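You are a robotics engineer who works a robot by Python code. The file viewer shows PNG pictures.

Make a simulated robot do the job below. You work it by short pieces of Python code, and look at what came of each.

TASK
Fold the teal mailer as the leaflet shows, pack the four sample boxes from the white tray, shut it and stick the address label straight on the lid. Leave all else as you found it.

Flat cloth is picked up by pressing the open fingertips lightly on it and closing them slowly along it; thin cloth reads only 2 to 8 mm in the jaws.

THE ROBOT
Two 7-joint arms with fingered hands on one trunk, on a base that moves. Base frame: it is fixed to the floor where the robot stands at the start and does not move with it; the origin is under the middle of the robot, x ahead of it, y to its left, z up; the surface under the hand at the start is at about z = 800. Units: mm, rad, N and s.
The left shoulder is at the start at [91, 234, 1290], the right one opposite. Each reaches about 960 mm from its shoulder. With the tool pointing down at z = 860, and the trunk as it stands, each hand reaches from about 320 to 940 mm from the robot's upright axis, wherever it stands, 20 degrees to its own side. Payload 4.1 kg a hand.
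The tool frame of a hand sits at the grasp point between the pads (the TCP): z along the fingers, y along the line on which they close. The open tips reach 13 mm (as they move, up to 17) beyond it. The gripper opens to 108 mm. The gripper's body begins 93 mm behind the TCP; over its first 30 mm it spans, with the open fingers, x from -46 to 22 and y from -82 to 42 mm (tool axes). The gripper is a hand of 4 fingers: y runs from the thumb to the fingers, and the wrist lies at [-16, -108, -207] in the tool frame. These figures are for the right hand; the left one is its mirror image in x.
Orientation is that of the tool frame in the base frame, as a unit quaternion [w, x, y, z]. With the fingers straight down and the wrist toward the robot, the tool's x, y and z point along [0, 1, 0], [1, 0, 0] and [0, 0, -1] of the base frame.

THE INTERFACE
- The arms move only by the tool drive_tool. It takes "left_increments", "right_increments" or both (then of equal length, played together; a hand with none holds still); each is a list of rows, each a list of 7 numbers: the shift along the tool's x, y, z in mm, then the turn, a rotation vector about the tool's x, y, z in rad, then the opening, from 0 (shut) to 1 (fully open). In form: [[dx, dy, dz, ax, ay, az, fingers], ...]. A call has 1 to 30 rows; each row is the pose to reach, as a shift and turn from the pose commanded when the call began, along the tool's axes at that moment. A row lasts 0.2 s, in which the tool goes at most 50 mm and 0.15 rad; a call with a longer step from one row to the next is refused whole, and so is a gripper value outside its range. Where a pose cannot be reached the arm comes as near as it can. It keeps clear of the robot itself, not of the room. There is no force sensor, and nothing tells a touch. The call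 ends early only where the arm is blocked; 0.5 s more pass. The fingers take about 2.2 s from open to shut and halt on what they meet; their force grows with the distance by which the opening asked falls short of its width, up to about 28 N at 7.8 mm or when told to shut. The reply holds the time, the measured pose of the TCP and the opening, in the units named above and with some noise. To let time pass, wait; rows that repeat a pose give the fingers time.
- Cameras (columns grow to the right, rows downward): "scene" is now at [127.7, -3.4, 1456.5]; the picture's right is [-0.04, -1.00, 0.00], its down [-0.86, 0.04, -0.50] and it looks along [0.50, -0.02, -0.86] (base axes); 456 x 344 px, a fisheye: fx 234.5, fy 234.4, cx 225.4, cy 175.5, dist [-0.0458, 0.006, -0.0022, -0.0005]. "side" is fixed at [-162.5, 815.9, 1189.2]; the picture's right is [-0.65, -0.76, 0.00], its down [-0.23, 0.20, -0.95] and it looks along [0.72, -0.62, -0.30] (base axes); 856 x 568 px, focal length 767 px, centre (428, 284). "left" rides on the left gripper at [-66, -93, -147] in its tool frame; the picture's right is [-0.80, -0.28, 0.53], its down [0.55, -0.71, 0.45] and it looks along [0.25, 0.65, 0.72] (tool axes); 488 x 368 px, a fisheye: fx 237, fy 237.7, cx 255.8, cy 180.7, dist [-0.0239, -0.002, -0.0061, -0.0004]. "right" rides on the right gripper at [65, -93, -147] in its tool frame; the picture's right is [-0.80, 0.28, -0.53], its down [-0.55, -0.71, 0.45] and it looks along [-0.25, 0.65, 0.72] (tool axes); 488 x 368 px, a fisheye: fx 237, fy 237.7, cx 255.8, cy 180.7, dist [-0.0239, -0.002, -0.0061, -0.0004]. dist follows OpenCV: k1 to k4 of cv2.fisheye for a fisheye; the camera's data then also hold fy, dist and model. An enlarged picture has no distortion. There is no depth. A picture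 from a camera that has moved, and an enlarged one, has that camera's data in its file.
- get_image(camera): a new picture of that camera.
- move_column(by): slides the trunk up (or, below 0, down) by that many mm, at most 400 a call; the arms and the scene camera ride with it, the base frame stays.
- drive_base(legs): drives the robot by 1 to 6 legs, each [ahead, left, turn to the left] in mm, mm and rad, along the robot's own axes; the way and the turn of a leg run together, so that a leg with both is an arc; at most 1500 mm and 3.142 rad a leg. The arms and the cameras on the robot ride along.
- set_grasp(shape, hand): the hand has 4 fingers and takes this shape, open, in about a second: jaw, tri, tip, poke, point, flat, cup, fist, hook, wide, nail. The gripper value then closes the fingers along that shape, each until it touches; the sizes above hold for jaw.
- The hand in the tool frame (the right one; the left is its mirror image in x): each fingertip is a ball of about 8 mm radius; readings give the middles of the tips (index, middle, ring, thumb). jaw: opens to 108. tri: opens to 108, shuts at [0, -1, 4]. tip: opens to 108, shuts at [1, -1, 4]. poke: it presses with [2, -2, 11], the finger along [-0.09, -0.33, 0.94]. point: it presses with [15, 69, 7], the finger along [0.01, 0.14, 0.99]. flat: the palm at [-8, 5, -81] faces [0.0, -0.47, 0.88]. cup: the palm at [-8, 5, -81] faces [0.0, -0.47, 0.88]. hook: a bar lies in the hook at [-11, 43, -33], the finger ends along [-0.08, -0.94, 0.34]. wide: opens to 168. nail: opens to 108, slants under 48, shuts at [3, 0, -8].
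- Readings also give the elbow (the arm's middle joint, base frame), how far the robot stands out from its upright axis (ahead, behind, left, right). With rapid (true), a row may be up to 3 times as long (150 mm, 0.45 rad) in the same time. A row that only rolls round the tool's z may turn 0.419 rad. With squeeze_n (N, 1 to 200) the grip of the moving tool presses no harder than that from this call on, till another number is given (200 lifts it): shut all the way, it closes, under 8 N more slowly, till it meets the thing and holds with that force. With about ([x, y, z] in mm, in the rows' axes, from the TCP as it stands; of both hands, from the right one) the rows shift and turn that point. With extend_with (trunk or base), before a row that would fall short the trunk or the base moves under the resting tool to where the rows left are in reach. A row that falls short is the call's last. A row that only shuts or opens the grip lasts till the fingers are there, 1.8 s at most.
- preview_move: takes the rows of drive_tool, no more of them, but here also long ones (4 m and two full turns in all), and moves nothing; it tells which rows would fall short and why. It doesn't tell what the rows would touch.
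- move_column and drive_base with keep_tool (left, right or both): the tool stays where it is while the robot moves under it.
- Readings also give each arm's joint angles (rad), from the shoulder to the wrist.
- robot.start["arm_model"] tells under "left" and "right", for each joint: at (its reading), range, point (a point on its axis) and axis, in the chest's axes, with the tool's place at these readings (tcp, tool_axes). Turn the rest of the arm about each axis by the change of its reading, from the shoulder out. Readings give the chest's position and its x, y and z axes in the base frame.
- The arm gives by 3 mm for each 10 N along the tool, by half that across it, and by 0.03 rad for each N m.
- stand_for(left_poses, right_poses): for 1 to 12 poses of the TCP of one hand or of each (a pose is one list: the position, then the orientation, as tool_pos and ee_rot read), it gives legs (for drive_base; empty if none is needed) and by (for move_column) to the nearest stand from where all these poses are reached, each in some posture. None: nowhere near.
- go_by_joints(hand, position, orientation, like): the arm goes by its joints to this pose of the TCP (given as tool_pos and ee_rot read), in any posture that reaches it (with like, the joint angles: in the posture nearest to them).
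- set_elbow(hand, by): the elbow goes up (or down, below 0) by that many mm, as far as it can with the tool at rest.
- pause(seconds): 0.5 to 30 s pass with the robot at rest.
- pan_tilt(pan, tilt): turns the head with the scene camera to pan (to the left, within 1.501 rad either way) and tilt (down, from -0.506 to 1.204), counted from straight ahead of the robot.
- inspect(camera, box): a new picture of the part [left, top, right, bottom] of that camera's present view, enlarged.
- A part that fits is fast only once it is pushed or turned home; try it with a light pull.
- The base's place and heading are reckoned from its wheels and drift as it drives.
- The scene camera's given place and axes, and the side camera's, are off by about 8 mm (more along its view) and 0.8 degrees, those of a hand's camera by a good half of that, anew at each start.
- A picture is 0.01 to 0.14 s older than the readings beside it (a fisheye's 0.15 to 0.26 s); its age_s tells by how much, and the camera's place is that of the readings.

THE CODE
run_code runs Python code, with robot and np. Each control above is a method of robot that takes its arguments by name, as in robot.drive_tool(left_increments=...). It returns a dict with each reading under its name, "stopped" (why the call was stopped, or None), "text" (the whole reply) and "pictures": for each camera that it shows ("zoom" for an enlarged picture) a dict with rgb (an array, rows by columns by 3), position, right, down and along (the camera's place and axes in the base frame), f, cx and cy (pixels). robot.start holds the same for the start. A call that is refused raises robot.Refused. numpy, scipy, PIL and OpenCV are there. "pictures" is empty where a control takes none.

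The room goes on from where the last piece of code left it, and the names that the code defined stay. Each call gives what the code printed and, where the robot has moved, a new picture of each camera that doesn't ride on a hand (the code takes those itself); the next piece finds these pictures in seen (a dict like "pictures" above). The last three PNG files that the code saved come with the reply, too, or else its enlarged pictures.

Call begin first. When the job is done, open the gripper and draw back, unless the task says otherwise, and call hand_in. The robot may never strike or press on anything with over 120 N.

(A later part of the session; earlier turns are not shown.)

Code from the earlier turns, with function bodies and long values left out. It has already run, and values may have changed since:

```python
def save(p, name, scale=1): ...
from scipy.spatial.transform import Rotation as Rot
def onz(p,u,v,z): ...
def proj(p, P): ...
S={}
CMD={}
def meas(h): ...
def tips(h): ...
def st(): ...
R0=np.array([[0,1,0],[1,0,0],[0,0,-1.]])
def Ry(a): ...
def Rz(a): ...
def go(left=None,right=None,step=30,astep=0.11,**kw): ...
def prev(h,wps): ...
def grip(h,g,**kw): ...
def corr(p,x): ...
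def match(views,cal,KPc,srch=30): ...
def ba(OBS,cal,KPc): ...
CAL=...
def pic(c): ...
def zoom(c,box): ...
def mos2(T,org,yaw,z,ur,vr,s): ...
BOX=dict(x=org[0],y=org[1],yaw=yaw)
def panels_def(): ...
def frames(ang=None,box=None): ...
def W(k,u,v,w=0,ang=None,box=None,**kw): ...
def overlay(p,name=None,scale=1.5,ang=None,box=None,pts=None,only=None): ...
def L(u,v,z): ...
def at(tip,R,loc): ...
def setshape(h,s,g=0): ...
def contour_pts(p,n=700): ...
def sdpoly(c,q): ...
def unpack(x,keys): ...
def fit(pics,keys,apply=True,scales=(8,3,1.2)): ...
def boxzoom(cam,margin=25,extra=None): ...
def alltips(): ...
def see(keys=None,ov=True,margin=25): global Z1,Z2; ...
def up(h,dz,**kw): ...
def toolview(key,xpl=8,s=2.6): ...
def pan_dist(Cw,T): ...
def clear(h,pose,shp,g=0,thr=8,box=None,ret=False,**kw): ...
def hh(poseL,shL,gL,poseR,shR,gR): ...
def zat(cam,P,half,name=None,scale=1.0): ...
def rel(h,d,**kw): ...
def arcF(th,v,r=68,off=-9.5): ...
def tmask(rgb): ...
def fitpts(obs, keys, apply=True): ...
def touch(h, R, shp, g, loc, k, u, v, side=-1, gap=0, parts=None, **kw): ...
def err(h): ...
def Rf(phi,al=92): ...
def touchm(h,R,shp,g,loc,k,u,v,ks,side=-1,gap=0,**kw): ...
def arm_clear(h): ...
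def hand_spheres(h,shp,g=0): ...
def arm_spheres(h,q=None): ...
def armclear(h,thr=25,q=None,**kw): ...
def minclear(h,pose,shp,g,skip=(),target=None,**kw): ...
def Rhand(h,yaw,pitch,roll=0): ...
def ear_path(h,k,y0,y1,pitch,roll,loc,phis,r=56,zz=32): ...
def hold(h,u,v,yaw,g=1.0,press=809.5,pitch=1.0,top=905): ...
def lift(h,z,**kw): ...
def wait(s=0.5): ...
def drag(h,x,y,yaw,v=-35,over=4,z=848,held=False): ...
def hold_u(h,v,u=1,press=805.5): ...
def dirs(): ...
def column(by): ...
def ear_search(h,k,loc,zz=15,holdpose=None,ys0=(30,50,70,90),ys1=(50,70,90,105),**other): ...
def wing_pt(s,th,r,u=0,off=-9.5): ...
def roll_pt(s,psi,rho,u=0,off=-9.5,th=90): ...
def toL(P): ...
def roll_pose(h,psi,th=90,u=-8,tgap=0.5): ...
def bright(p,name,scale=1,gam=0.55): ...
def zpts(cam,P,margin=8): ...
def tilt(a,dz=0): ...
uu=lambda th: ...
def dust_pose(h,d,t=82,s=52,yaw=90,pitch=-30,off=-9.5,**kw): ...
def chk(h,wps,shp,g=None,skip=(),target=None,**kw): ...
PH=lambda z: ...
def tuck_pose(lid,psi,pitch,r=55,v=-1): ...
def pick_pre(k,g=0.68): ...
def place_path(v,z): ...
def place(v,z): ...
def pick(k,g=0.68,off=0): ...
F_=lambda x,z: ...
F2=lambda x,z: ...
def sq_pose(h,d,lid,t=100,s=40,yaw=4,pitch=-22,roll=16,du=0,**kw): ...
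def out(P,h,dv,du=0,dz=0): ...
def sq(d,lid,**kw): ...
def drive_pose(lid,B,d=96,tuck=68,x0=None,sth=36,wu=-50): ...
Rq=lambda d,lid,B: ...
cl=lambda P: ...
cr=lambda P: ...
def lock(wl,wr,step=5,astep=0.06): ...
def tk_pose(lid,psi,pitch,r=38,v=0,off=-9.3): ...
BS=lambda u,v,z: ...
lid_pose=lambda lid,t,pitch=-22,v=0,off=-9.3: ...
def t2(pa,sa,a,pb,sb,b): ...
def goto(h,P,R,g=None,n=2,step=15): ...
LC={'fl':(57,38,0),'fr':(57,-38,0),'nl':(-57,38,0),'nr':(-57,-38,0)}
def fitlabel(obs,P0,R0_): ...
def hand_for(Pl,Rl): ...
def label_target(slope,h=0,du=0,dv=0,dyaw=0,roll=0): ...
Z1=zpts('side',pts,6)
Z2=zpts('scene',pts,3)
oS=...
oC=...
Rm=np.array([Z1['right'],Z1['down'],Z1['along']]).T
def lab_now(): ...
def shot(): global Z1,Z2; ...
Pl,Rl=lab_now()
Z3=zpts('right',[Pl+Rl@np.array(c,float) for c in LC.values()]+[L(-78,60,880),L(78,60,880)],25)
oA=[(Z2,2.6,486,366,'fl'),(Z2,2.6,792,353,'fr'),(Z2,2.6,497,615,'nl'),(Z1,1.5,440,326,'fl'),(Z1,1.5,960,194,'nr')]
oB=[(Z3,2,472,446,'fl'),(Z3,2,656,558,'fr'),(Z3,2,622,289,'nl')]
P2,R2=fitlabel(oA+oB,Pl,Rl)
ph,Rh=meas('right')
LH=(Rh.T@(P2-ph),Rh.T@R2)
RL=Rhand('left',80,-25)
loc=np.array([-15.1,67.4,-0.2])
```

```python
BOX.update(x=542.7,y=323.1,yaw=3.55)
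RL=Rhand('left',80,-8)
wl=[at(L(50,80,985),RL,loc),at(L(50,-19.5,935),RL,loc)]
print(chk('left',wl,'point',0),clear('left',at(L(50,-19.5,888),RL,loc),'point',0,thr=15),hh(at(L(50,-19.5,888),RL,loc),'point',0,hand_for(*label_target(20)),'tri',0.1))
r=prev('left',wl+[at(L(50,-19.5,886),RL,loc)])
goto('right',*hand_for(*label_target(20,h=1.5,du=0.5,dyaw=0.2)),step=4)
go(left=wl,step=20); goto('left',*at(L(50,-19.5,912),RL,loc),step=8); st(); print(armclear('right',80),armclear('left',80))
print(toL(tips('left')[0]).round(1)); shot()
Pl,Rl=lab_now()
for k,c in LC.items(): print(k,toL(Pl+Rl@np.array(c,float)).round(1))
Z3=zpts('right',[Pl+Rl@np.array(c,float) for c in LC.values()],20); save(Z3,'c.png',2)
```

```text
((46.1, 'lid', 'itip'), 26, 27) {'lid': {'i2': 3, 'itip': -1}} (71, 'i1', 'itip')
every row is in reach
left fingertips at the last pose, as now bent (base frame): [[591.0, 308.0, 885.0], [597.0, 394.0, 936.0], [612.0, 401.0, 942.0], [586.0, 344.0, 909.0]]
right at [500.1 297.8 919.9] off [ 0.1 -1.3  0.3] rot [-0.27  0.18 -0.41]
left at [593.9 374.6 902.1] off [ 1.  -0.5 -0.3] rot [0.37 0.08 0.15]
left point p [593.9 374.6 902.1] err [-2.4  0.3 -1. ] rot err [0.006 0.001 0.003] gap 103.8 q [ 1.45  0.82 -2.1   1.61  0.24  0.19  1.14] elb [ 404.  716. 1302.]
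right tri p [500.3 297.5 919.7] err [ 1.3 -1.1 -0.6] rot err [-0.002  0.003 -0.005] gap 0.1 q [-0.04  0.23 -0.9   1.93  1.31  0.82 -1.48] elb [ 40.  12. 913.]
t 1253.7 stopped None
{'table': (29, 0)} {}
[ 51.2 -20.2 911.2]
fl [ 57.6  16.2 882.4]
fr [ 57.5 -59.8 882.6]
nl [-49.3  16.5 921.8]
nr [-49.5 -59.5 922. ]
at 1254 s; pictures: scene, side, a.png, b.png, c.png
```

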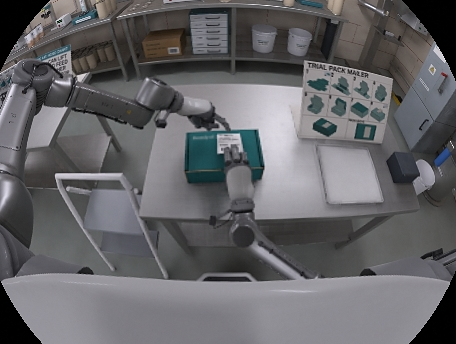

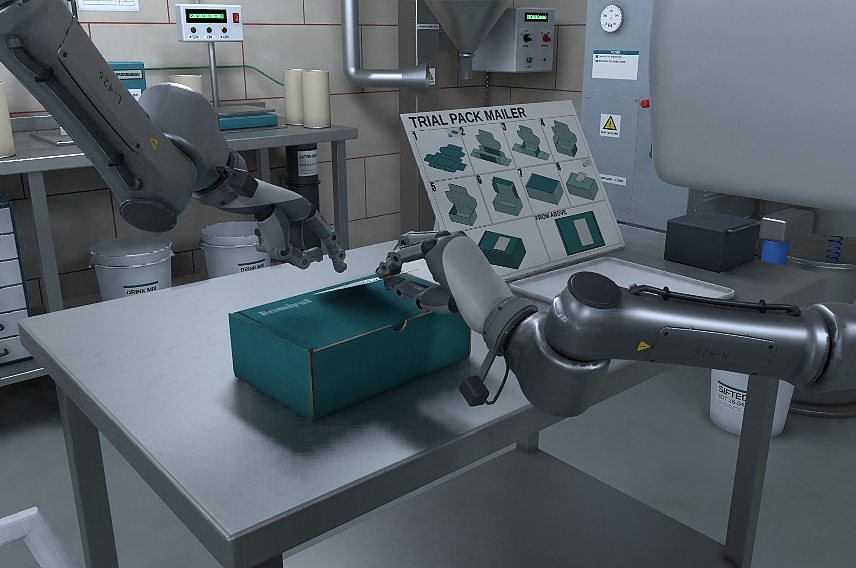

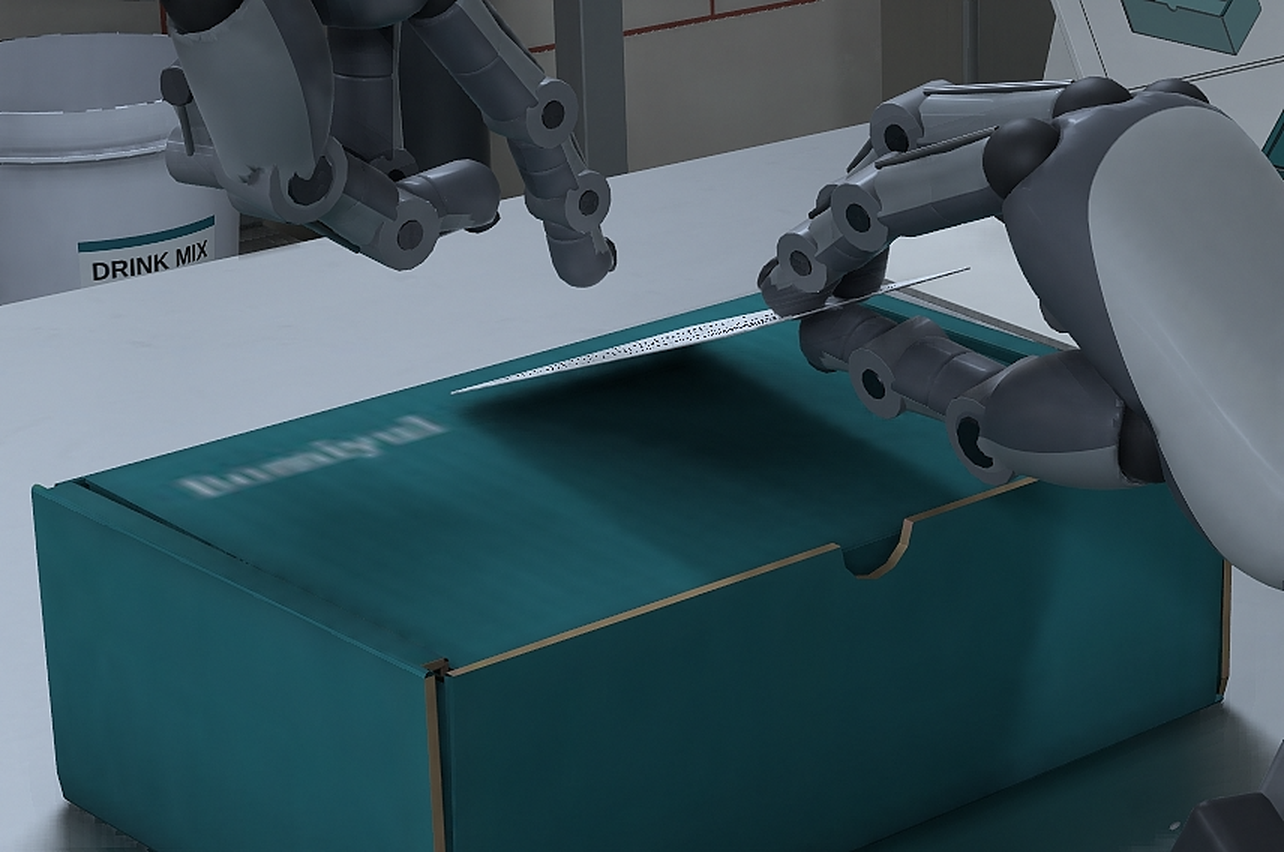

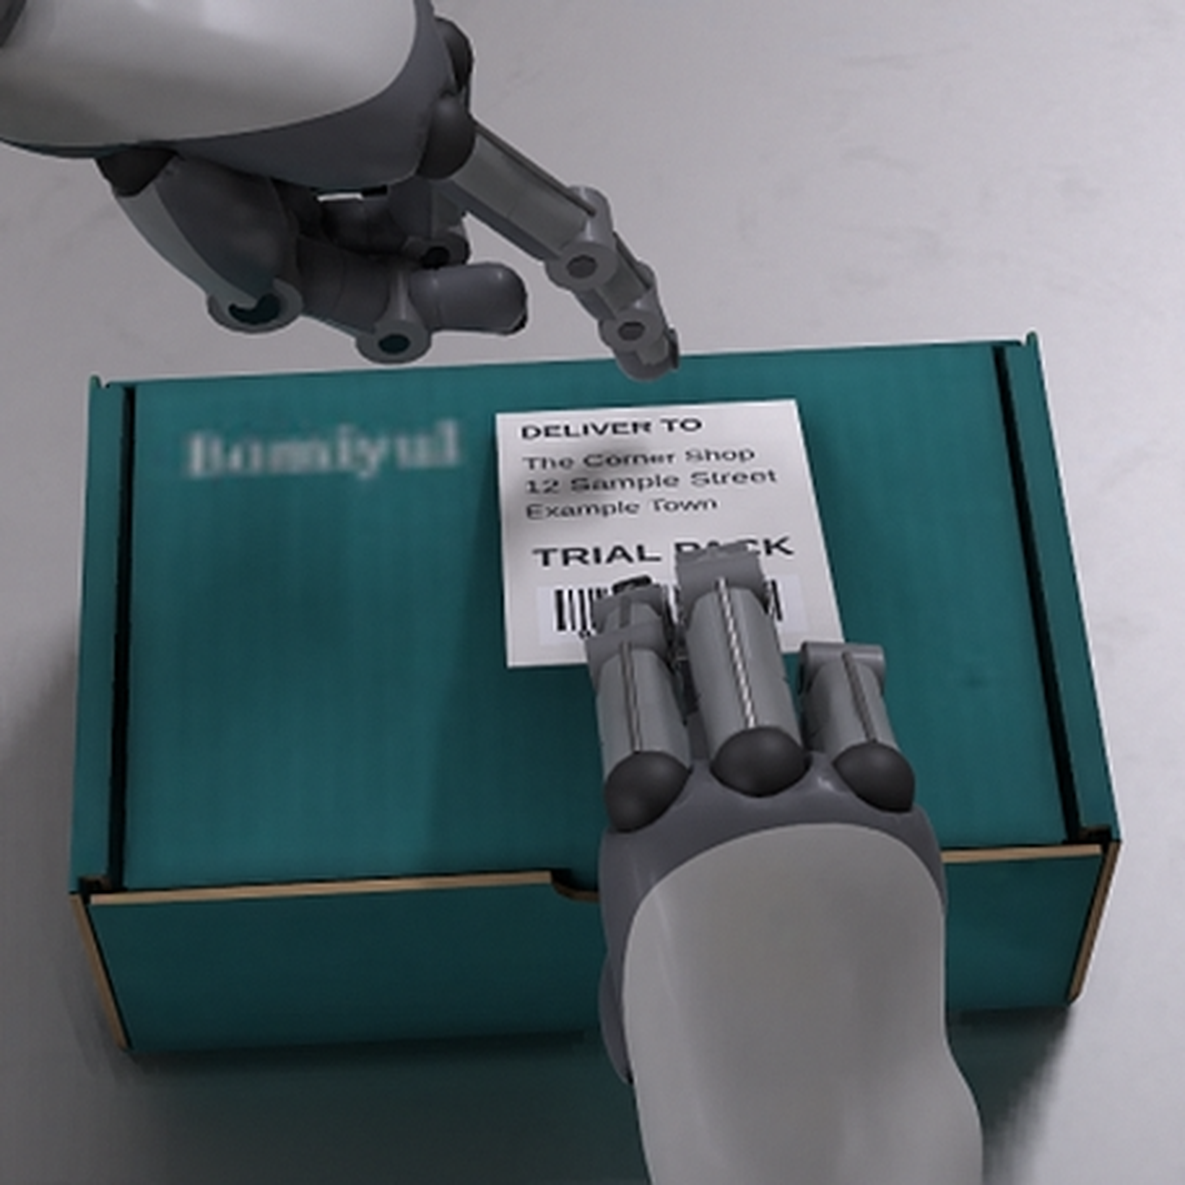

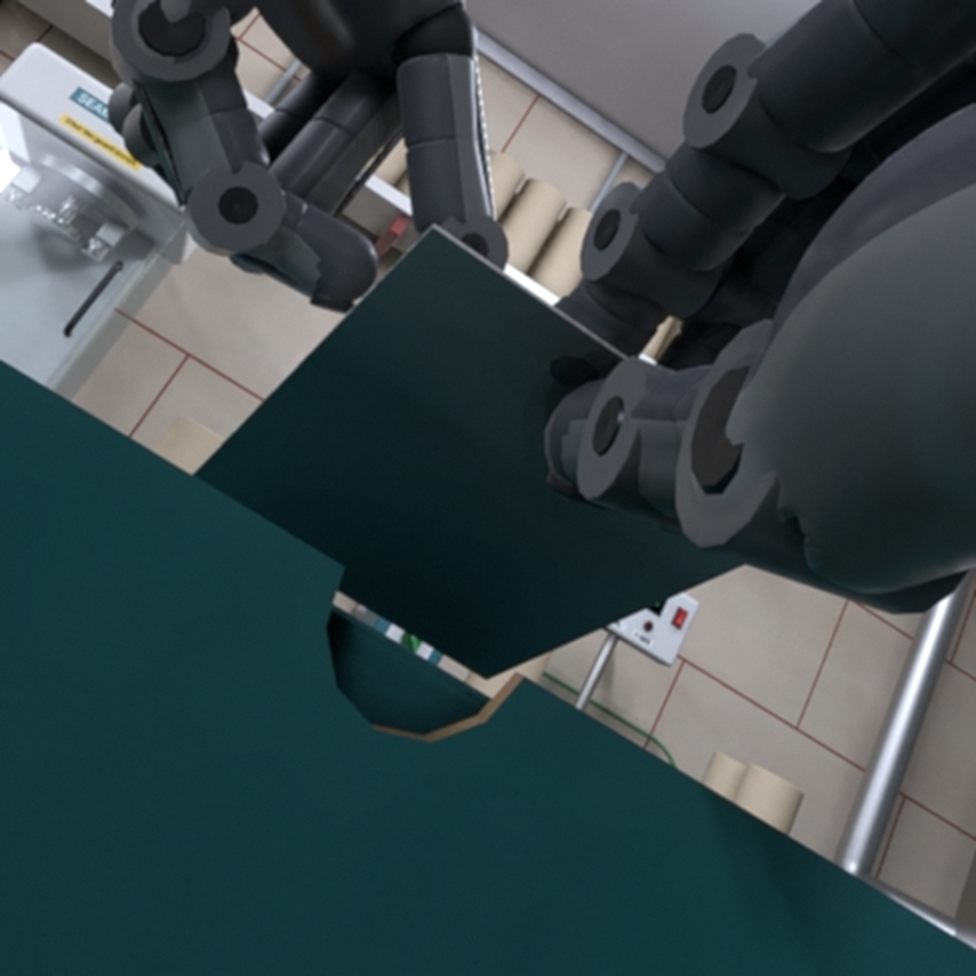

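```python
fitpts([(Z2,2.6,74,893,'sL',-78,200.5),(Z2,2.6,94,376,'sL',78,200.5),(Z2,2.6,1115,840,'sR',-78,-200.5),(Z2,2.6,1031,333,'sR',78,-200.5)],['x','y','yaw'],False)
P2,R2=fitlabel([(Z2,2.6,495,414,'fl'),(Z2,2.6,796,400,'fr'),(Z2,2.6,507,667,'nl'),(Z1,1.5,451,393,'fl'),(Z1,1.5,970,268,'nr')],Pl,Rl)
for k,c in LC.items(): print(k,toL(P2+R2@np.array(c,float)).round(1))
X,e=t2(Z2,2.6,(645,352),Z1,1.5,(581,257)); print('left tip',toL(X).round(1),e,toL(tips('left')[0]).round(1))
p,R=CMD['right']; go(right=(p+[0.3,1.8,0],Rz(0.2)@R)); wait(0.5)
rel('right',(0,0,-4.5),step=1.5); wait(0.5); st(); shot()
Z3=zpts('right',[Pl+Rl@np.array(c,float) for c in LC.values()],20); save(Z3,'c.png',2)
```

```text
{'x': 543.1, 'y': 322.6, 'yaw': 3.4} res 0.2
label centre [547.1 303.2 903.7] yaw,pitch(down),roll(left up) [ 3.43 20.2  -0.15] res 0.49
fl [ 56.7  17.7 883.9]
fr [ 56.6 -58.3 884.1]
nl [-50.3  18.  923.3]
nr [-50.3 -58.  923.5]
left tip [ 50.3 -19.4 912.5] 0.8 [ 51.2 -20.2 911.2]
left point p [593.8 374.6 902.2] err [-2.5  0.3 -0.9] rot err [0.006 0.001 0.003] gap 103.8 q [ 1.45  0.82 -2.1   1.61  0.24  0.19  1.14] elb [ 404.  716. 1302.]
right tri p [499.9 299.8 915.4] err [ 0.6 -0.6 -0.4] rot err [-0.003  0.004  0.001] gap 0.1 q [-0.04  0.23 -0.9   1.92  1.3   0.82 -1.46] elb [ 44.   8. 912.]
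t 1256.5 stopped None
at 1256 s; pictures: scene, side, a.png, b.png, c.png
```

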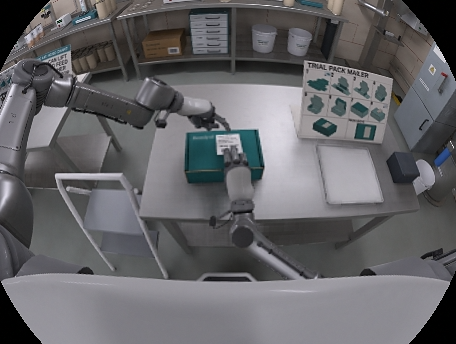

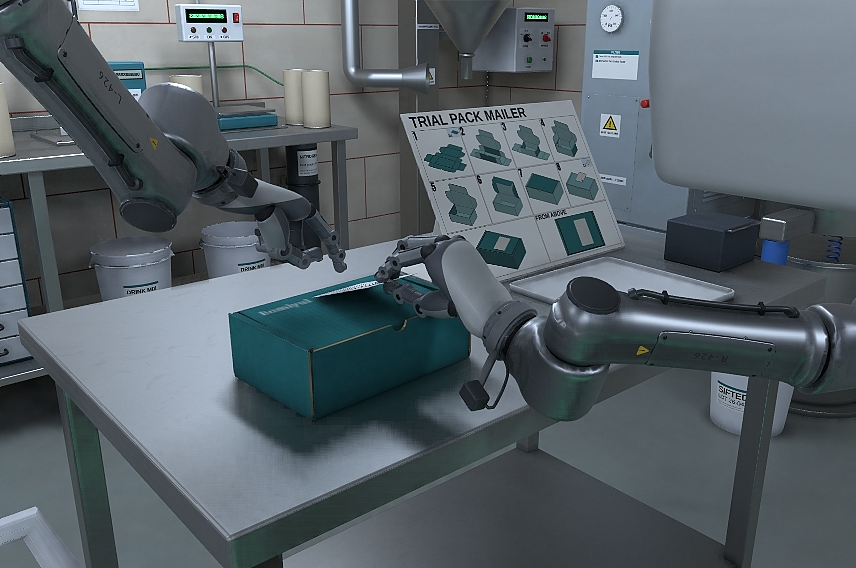

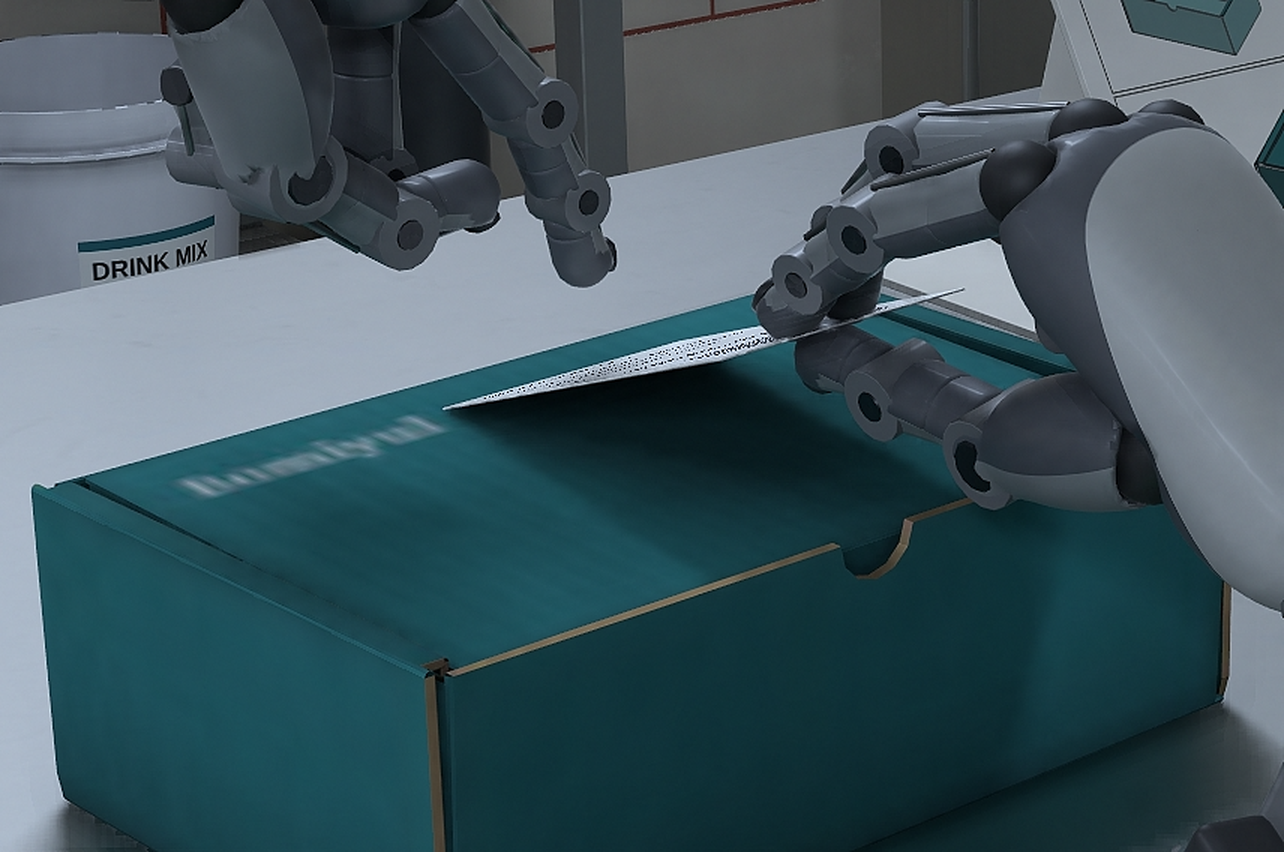

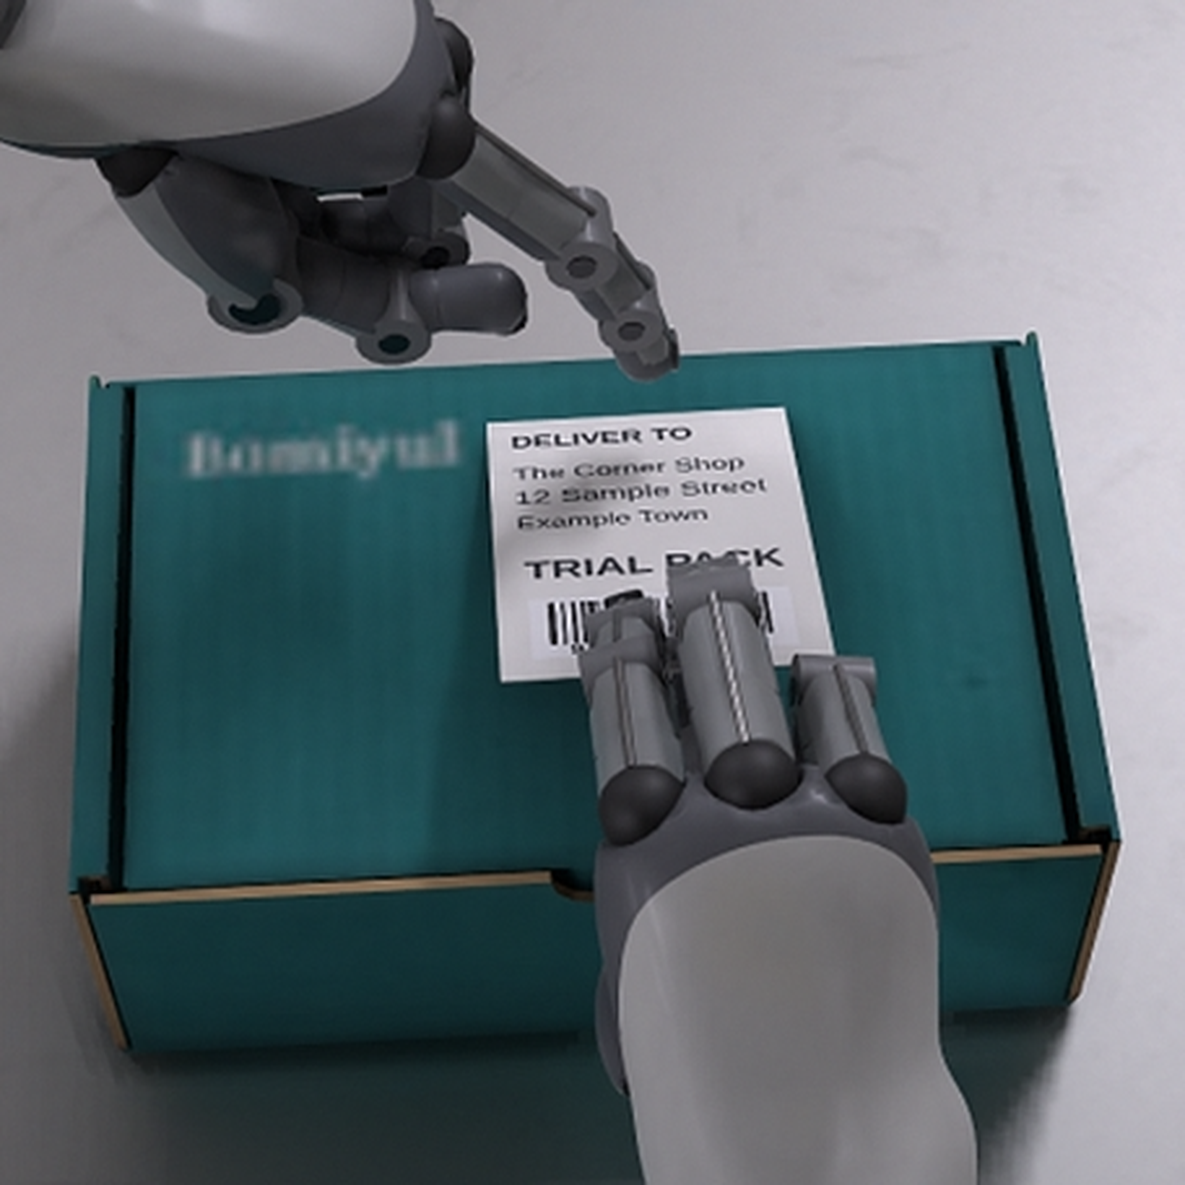

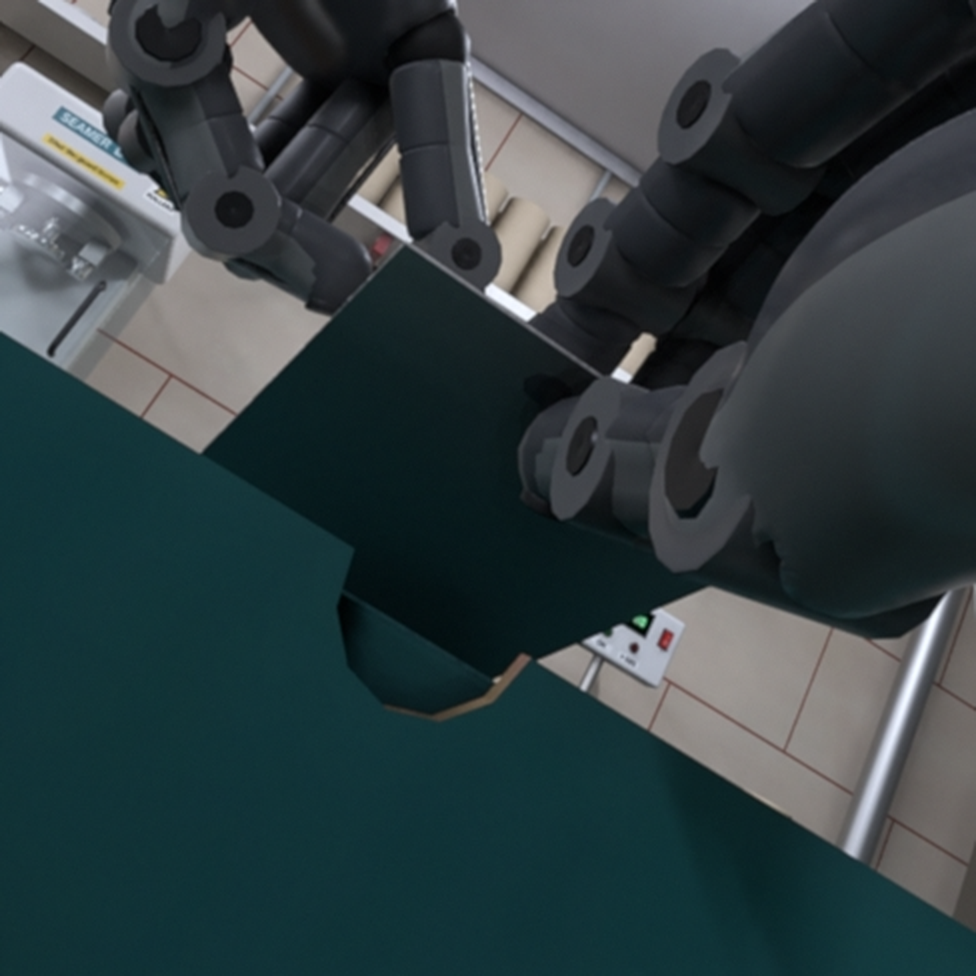

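```python
P2,R2=fitlabel([(Z2,2.6,486,423,'fl'),(Z2,2.6,786,407,'fr'),(Z2,2.6,500,682,'nl'),(Z1,1.5,443,409,'fl'),(Z1,1.5,964,288,'nr')],Pl,Rl)
for k,c in LC.items(): print(k,toL(P2+R2@np.array(c,float)).round(1))
rel('left',(0.3,1.3,-16),step=4); wait(0.5); print(toL(tips('left')[0]).round(1),err('left'),S['left_fingertips'][0])
for i in range(4):
    rel('left',(0,0,-2),step=1); wait(0.5); print(toL(tips('left')[0]).round(1),err('left'),S['left_fingertips'][0],err('right'))
shot()
```

```text
label centre [547.1 305.4 899.6] yaw,pitch(down),roll(left up) [ 3.75 19.44 -0.42] res 0.53
fl [ 56.9  20.2 880.3]
fr [ 57.3 -55.8 880.9]
nl [-50.6  19.8 918.3]
nr [-50.2 -56.2 918.8]
[ 50.7 -18.4 896.6] [-3.3  0.7  0.4] [-15.1, 67.4, -0.2]
[ 50.  -18.5 895.4] [-4.   0.6  1.2] [-15.1, 67.4, -0.2] [ 0.6 -0.6 -0.4]
[ 48.9 -17.4 893.6] [-5.2  1.6  1.4] [-15.1, 67.4, -0.2] [ 0.6 -0.6 -0.4]
[ 50.5 -19.3 890.3] [-2.9  0.1  0.3] [-15.7, 67.5, 0.1] [ 0.5 -0.6 -0.4]
[ 53.1 -20.4 889.9] [-1.8 -0.5  1.2] [-14.3, 68.3, -0.4] [ 0.5 -0.7 -0.4]
at 1265 s; pictures: scene, side, a.png, b.png
```

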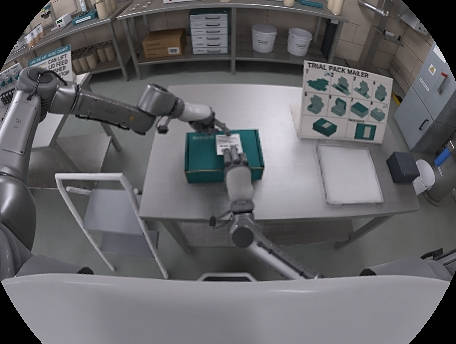

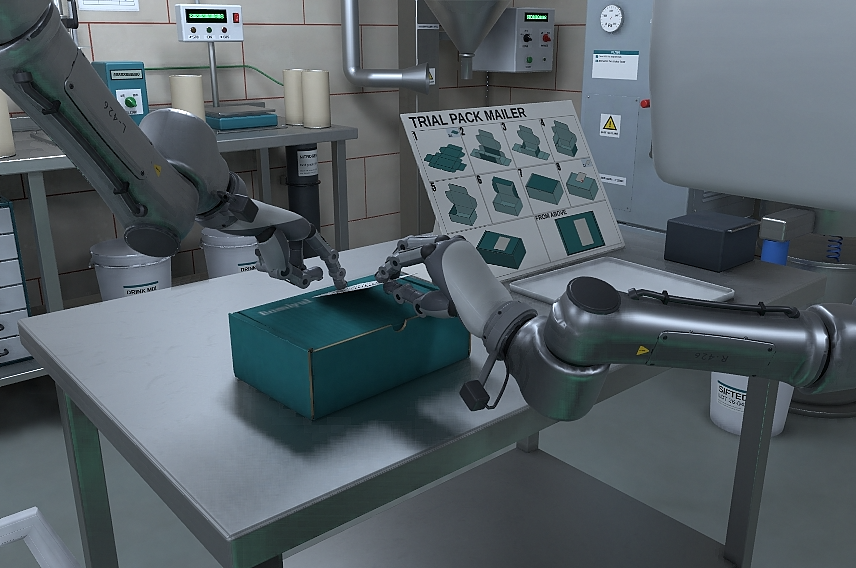

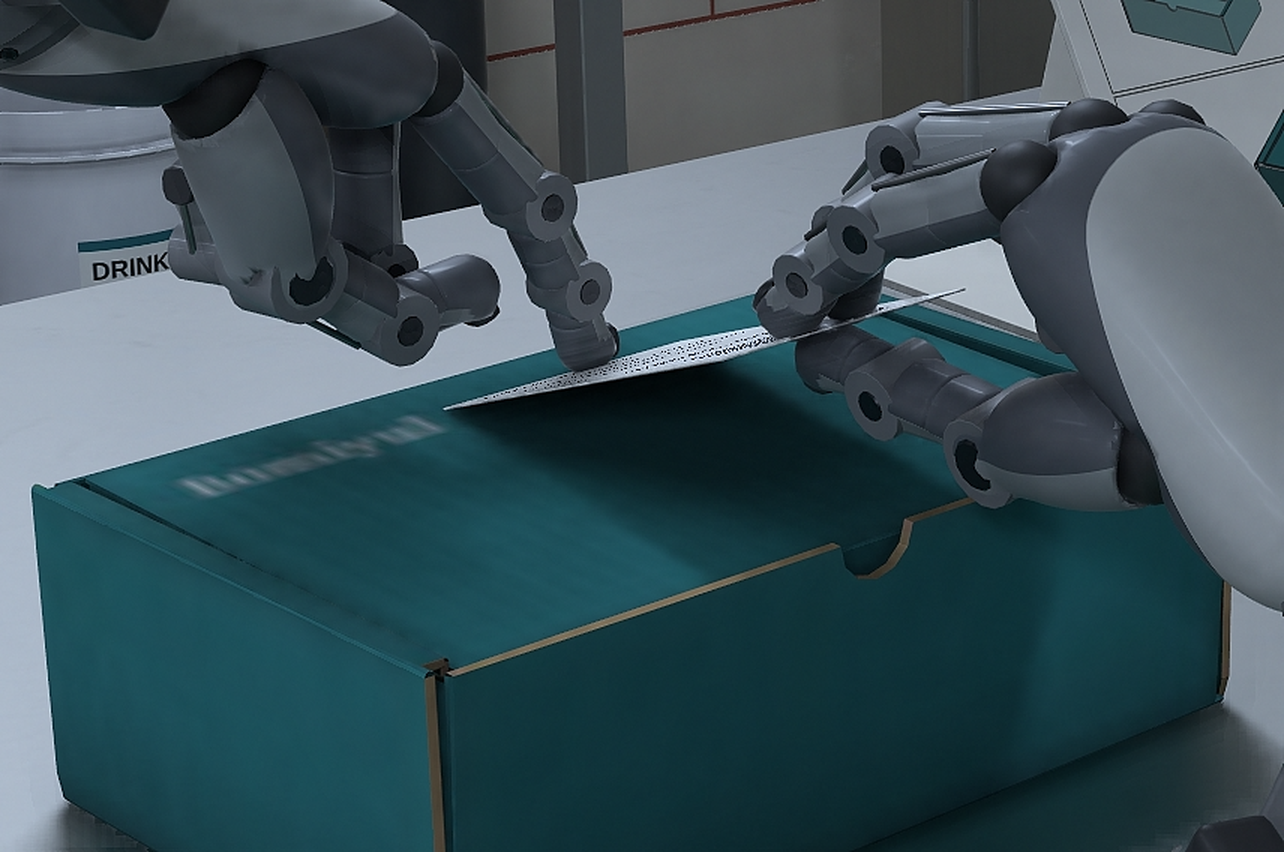

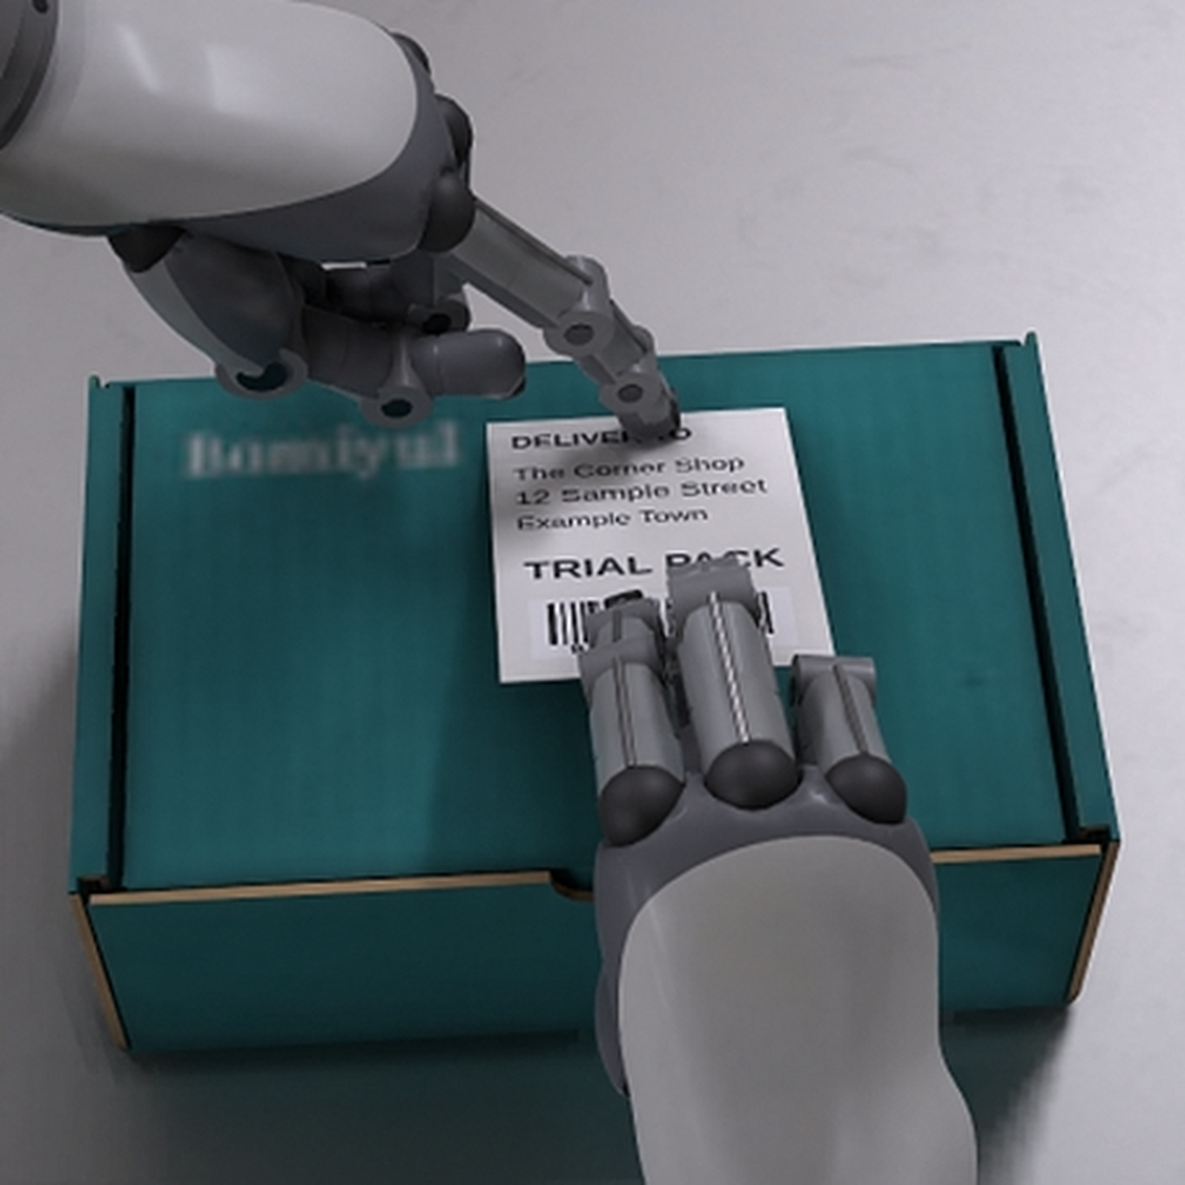

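```python
rel('left',(0,0,-2.5),step=1); wait(0.5); print(toL(tips('left')[0]).round(1),err('left'),S['left_fingertips'][0],err('right'))
print(clear('right',meas('right'),'tri',0.0,thr=12),clear('right',meas('right'),'tri',0.09,thr=12))
p,R=CMD['right']; Rr=Rz(BOX['yaw'])@Ry(2.5)@Rz(-BOX['yaw'])@R
print(clear('right',(p+[0,0,1.5],Rr),'tri',0.09,thr=12))
grip('right',0.06); wait(0.5); print(S['right_fingertips'],S['right_finger_gap']); st()
print(toL(tips('left')[0]).round(1),err('left'),S['left_fingertips'][0],err('right'))
shot()
Z3=zpts('right',[Pl+Rl@np.array(c,float) for c in LC.values()],40); save(Z3,'c.png',2)
```

```text
[ 52.  -19.8 889.1] [-2.7 -0.   2.8] [-14.8, 68.2, 0.2] [ 0.2 -0.5 -0.3]
{'F': {'t1': 7}, 'lid': {'t1': 11}, 'tuck': {'t1': 11}} {'F': {'t1': 4, 't2': 8}, 'lid': {'t1': 8, 't2': 8}, 'tuck': {'t1': 8, 't2': 9}}
{'F': {'t1': 7, 't2': 10}, 'lid': {'t1': 11, 't2': 11}, 'tuck': {'t1': 11, 't2': 11}}
[[9.4, 11.4, 4.4], [-9.6, 11.0, 4.0], [-26.9, -4.0, -70.8], [-0.2, -12.1, 3.4]] 6.5
left point p [593.9 375.2 879.2] err [-2.7 -0.4  2.6] rot err [-0.006  0.     0.007] gap 103.5 q [ 1.38  0.8  -2.07  1.57  0.24  0.2   1.11] elb [ 401.  720. 1280.]
right tri p [499.8 299.7 915.4] err [ 0.5 -0.7 -0.4] rot err [-0.002  0.003  0.   ] gap 6.5 q [-0.04  0.23 -0.9   1.92  1.3   0.82 -1.46] elb [ 44.  10. 913.]
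t 1268.7 stopped None
[ 51.9 -20.2 888.9] [-2.7 -0.4  2.6] [-14.8, 68.2, 0.2] [ 0.5 -0.7 -0.4]
at 1269 s; pictures: scene, side, a.png, b.png, c.png
```

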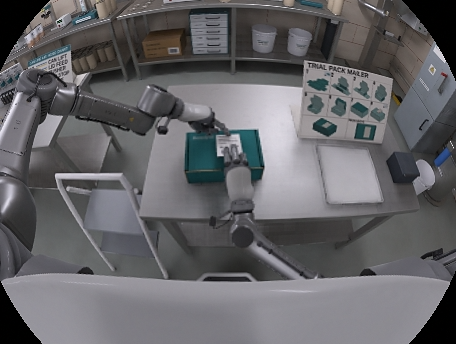

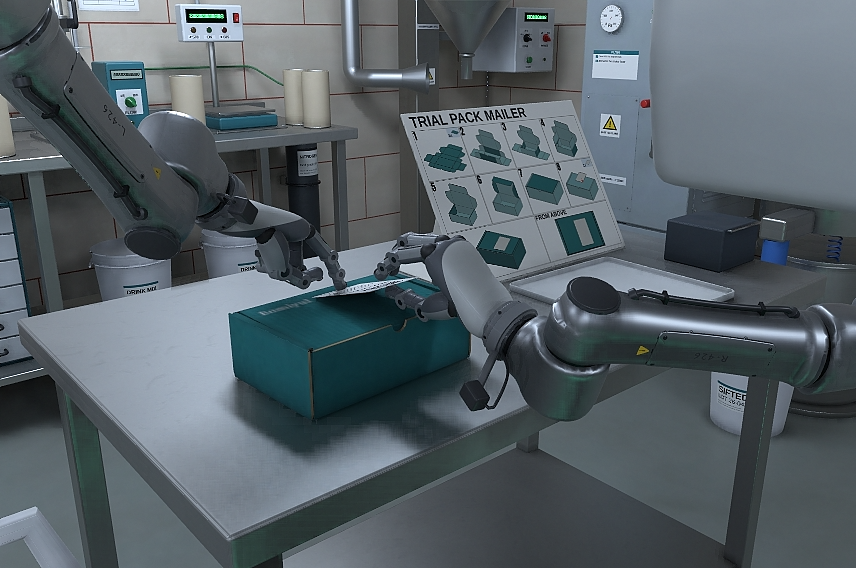

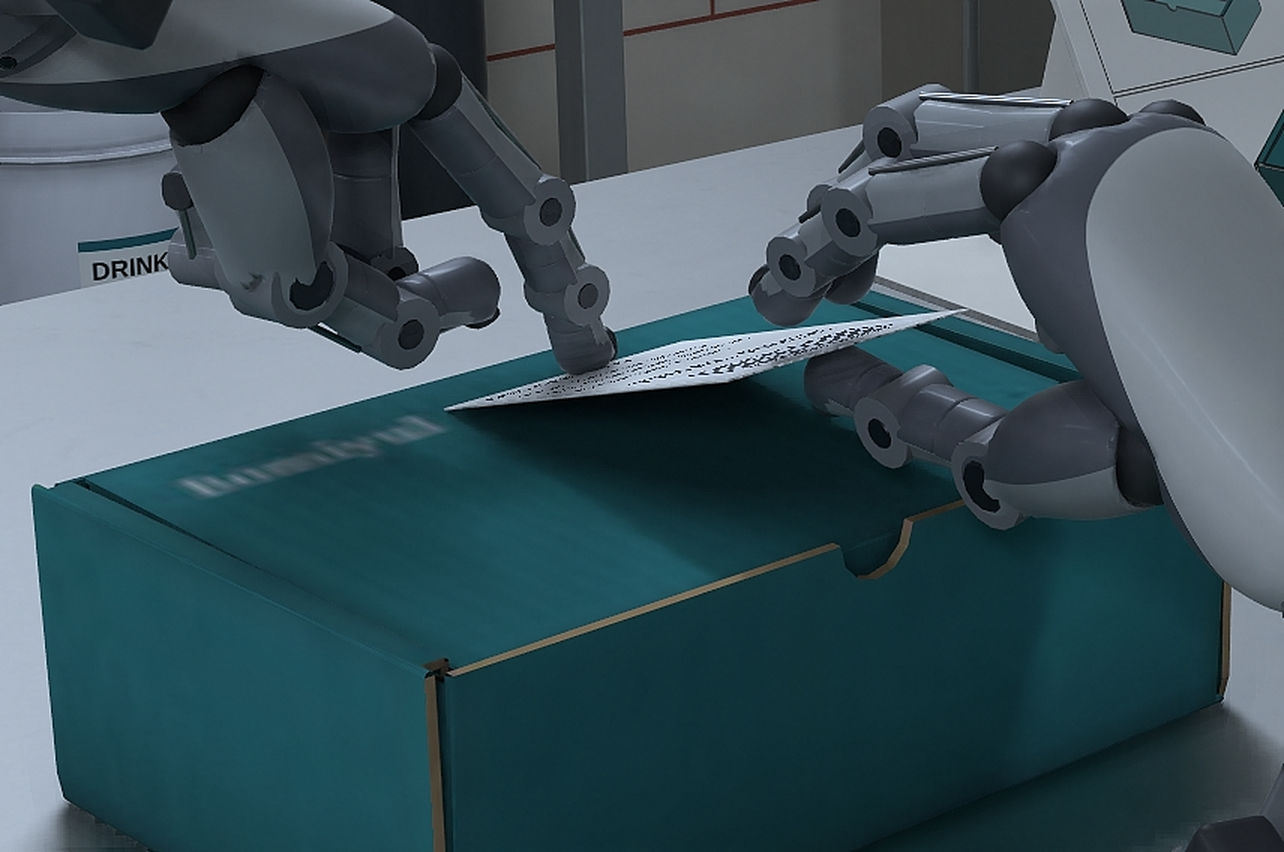

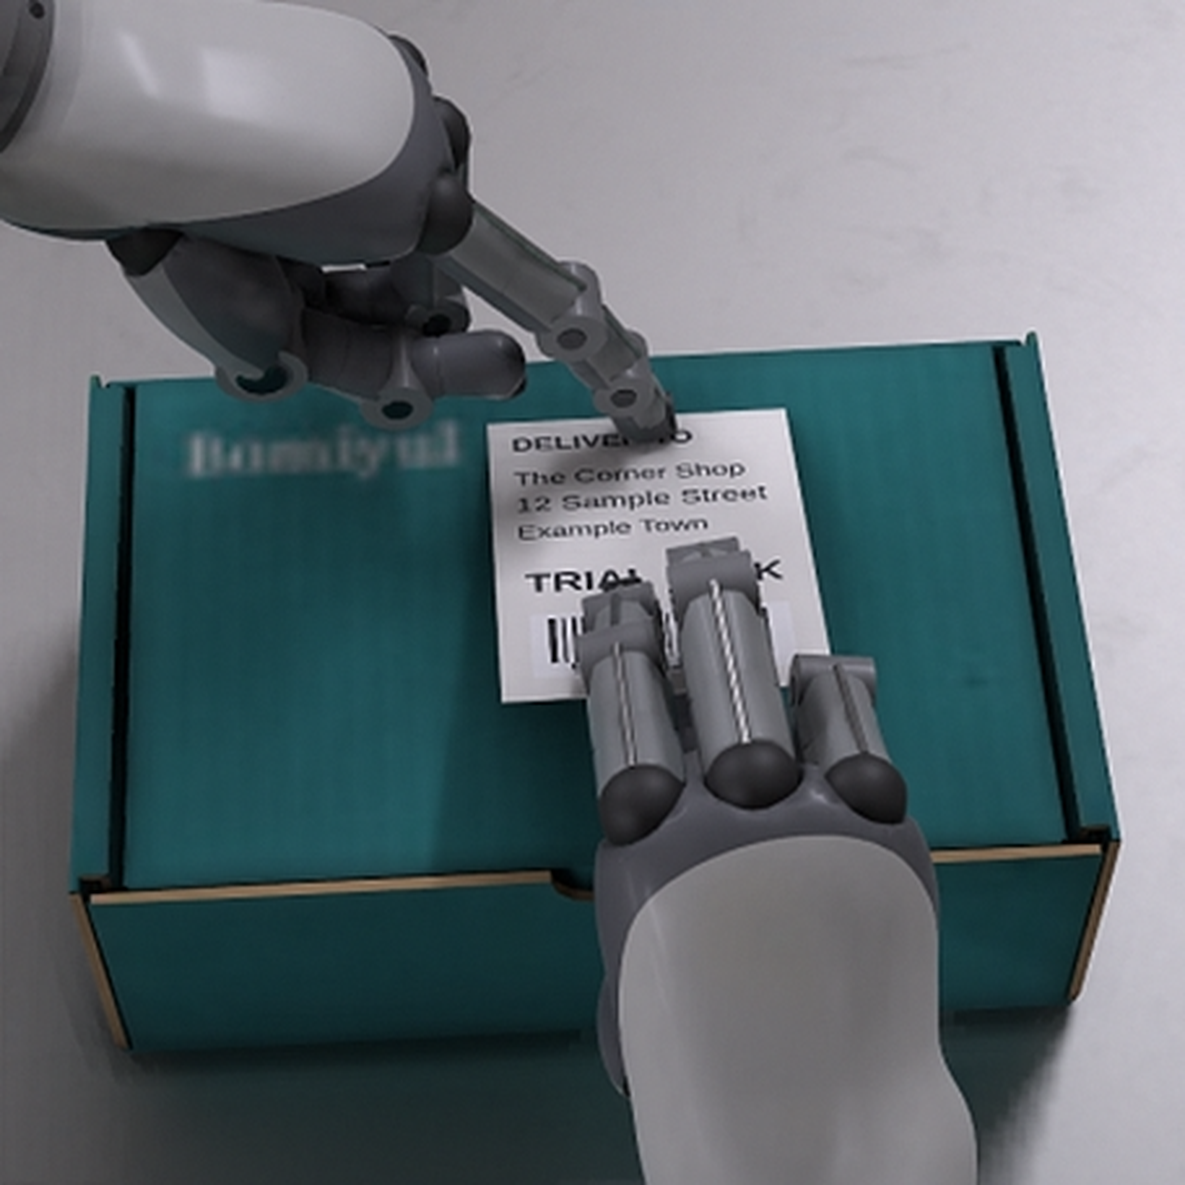

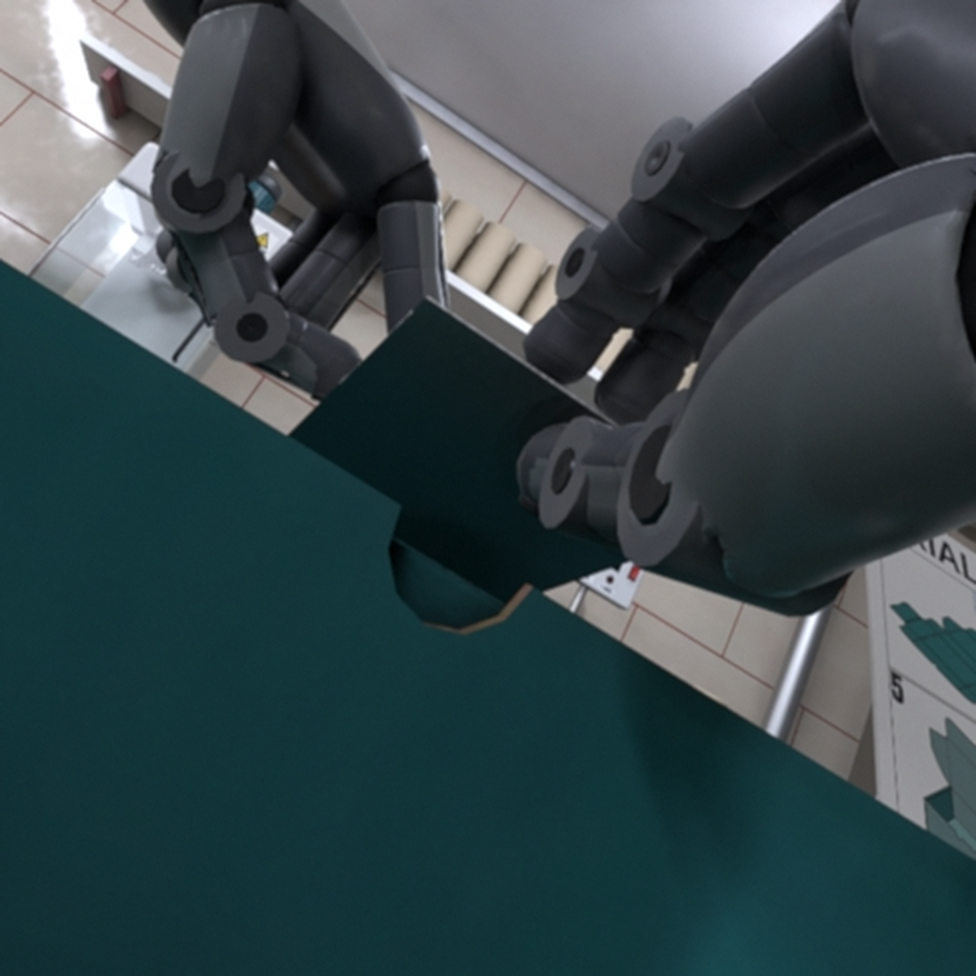

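```python
du=Rz(BOX['yaw'])@np.array([1,0,0.])
pL,RL_=CMD['left']; pR,RR_=CMD['right']
print(chk('right',(pR-du*30+[0,0,-1],RR_,0.06),'tri'))
lock([(pL+[0,0,-0.7],RL_),(pL+[0,0,-1.5],RL_)],[(pR-du*12+[0,0,-1],RR_),(pR-du*30+[0,0,-1],RR_)],step=2); wait(0.5); st()
print(toL(tips('left')[0]).round(1),err('left'),S['left_fingertips'][0],err('right'))
shot()
```

```text
((6.3, 'F', 't1'), 0, 4)
left point p [594.  375.9 876.6] err [-2.6  0.3  1.5] rot err [-0.006 -0.     0.003] gap 103.5 q [ 1.38  0.79 -2.07  1.56  0.24  0.2   1.11] elb [ 401.  717. 1278.]
right tri p [469.1 298.2 916.6] err [-0.3 -0.3  1.8] rot err [-0.003  0.004  0.001] gap 5.6 q [-0.09  0.26 -0.94  1.96  1.27  0.85 -1.47] elb [ 20.  -2. 913.]
t 1272.8 stopped None
[ 51.6 -18.9 886.2] [-2.6  0.3  1.5] [-14.9, 67.5, 0.2] [-0.3 -0.3  1.8]
at 1273 s; pictures: scene, side, a.png, b.png
```

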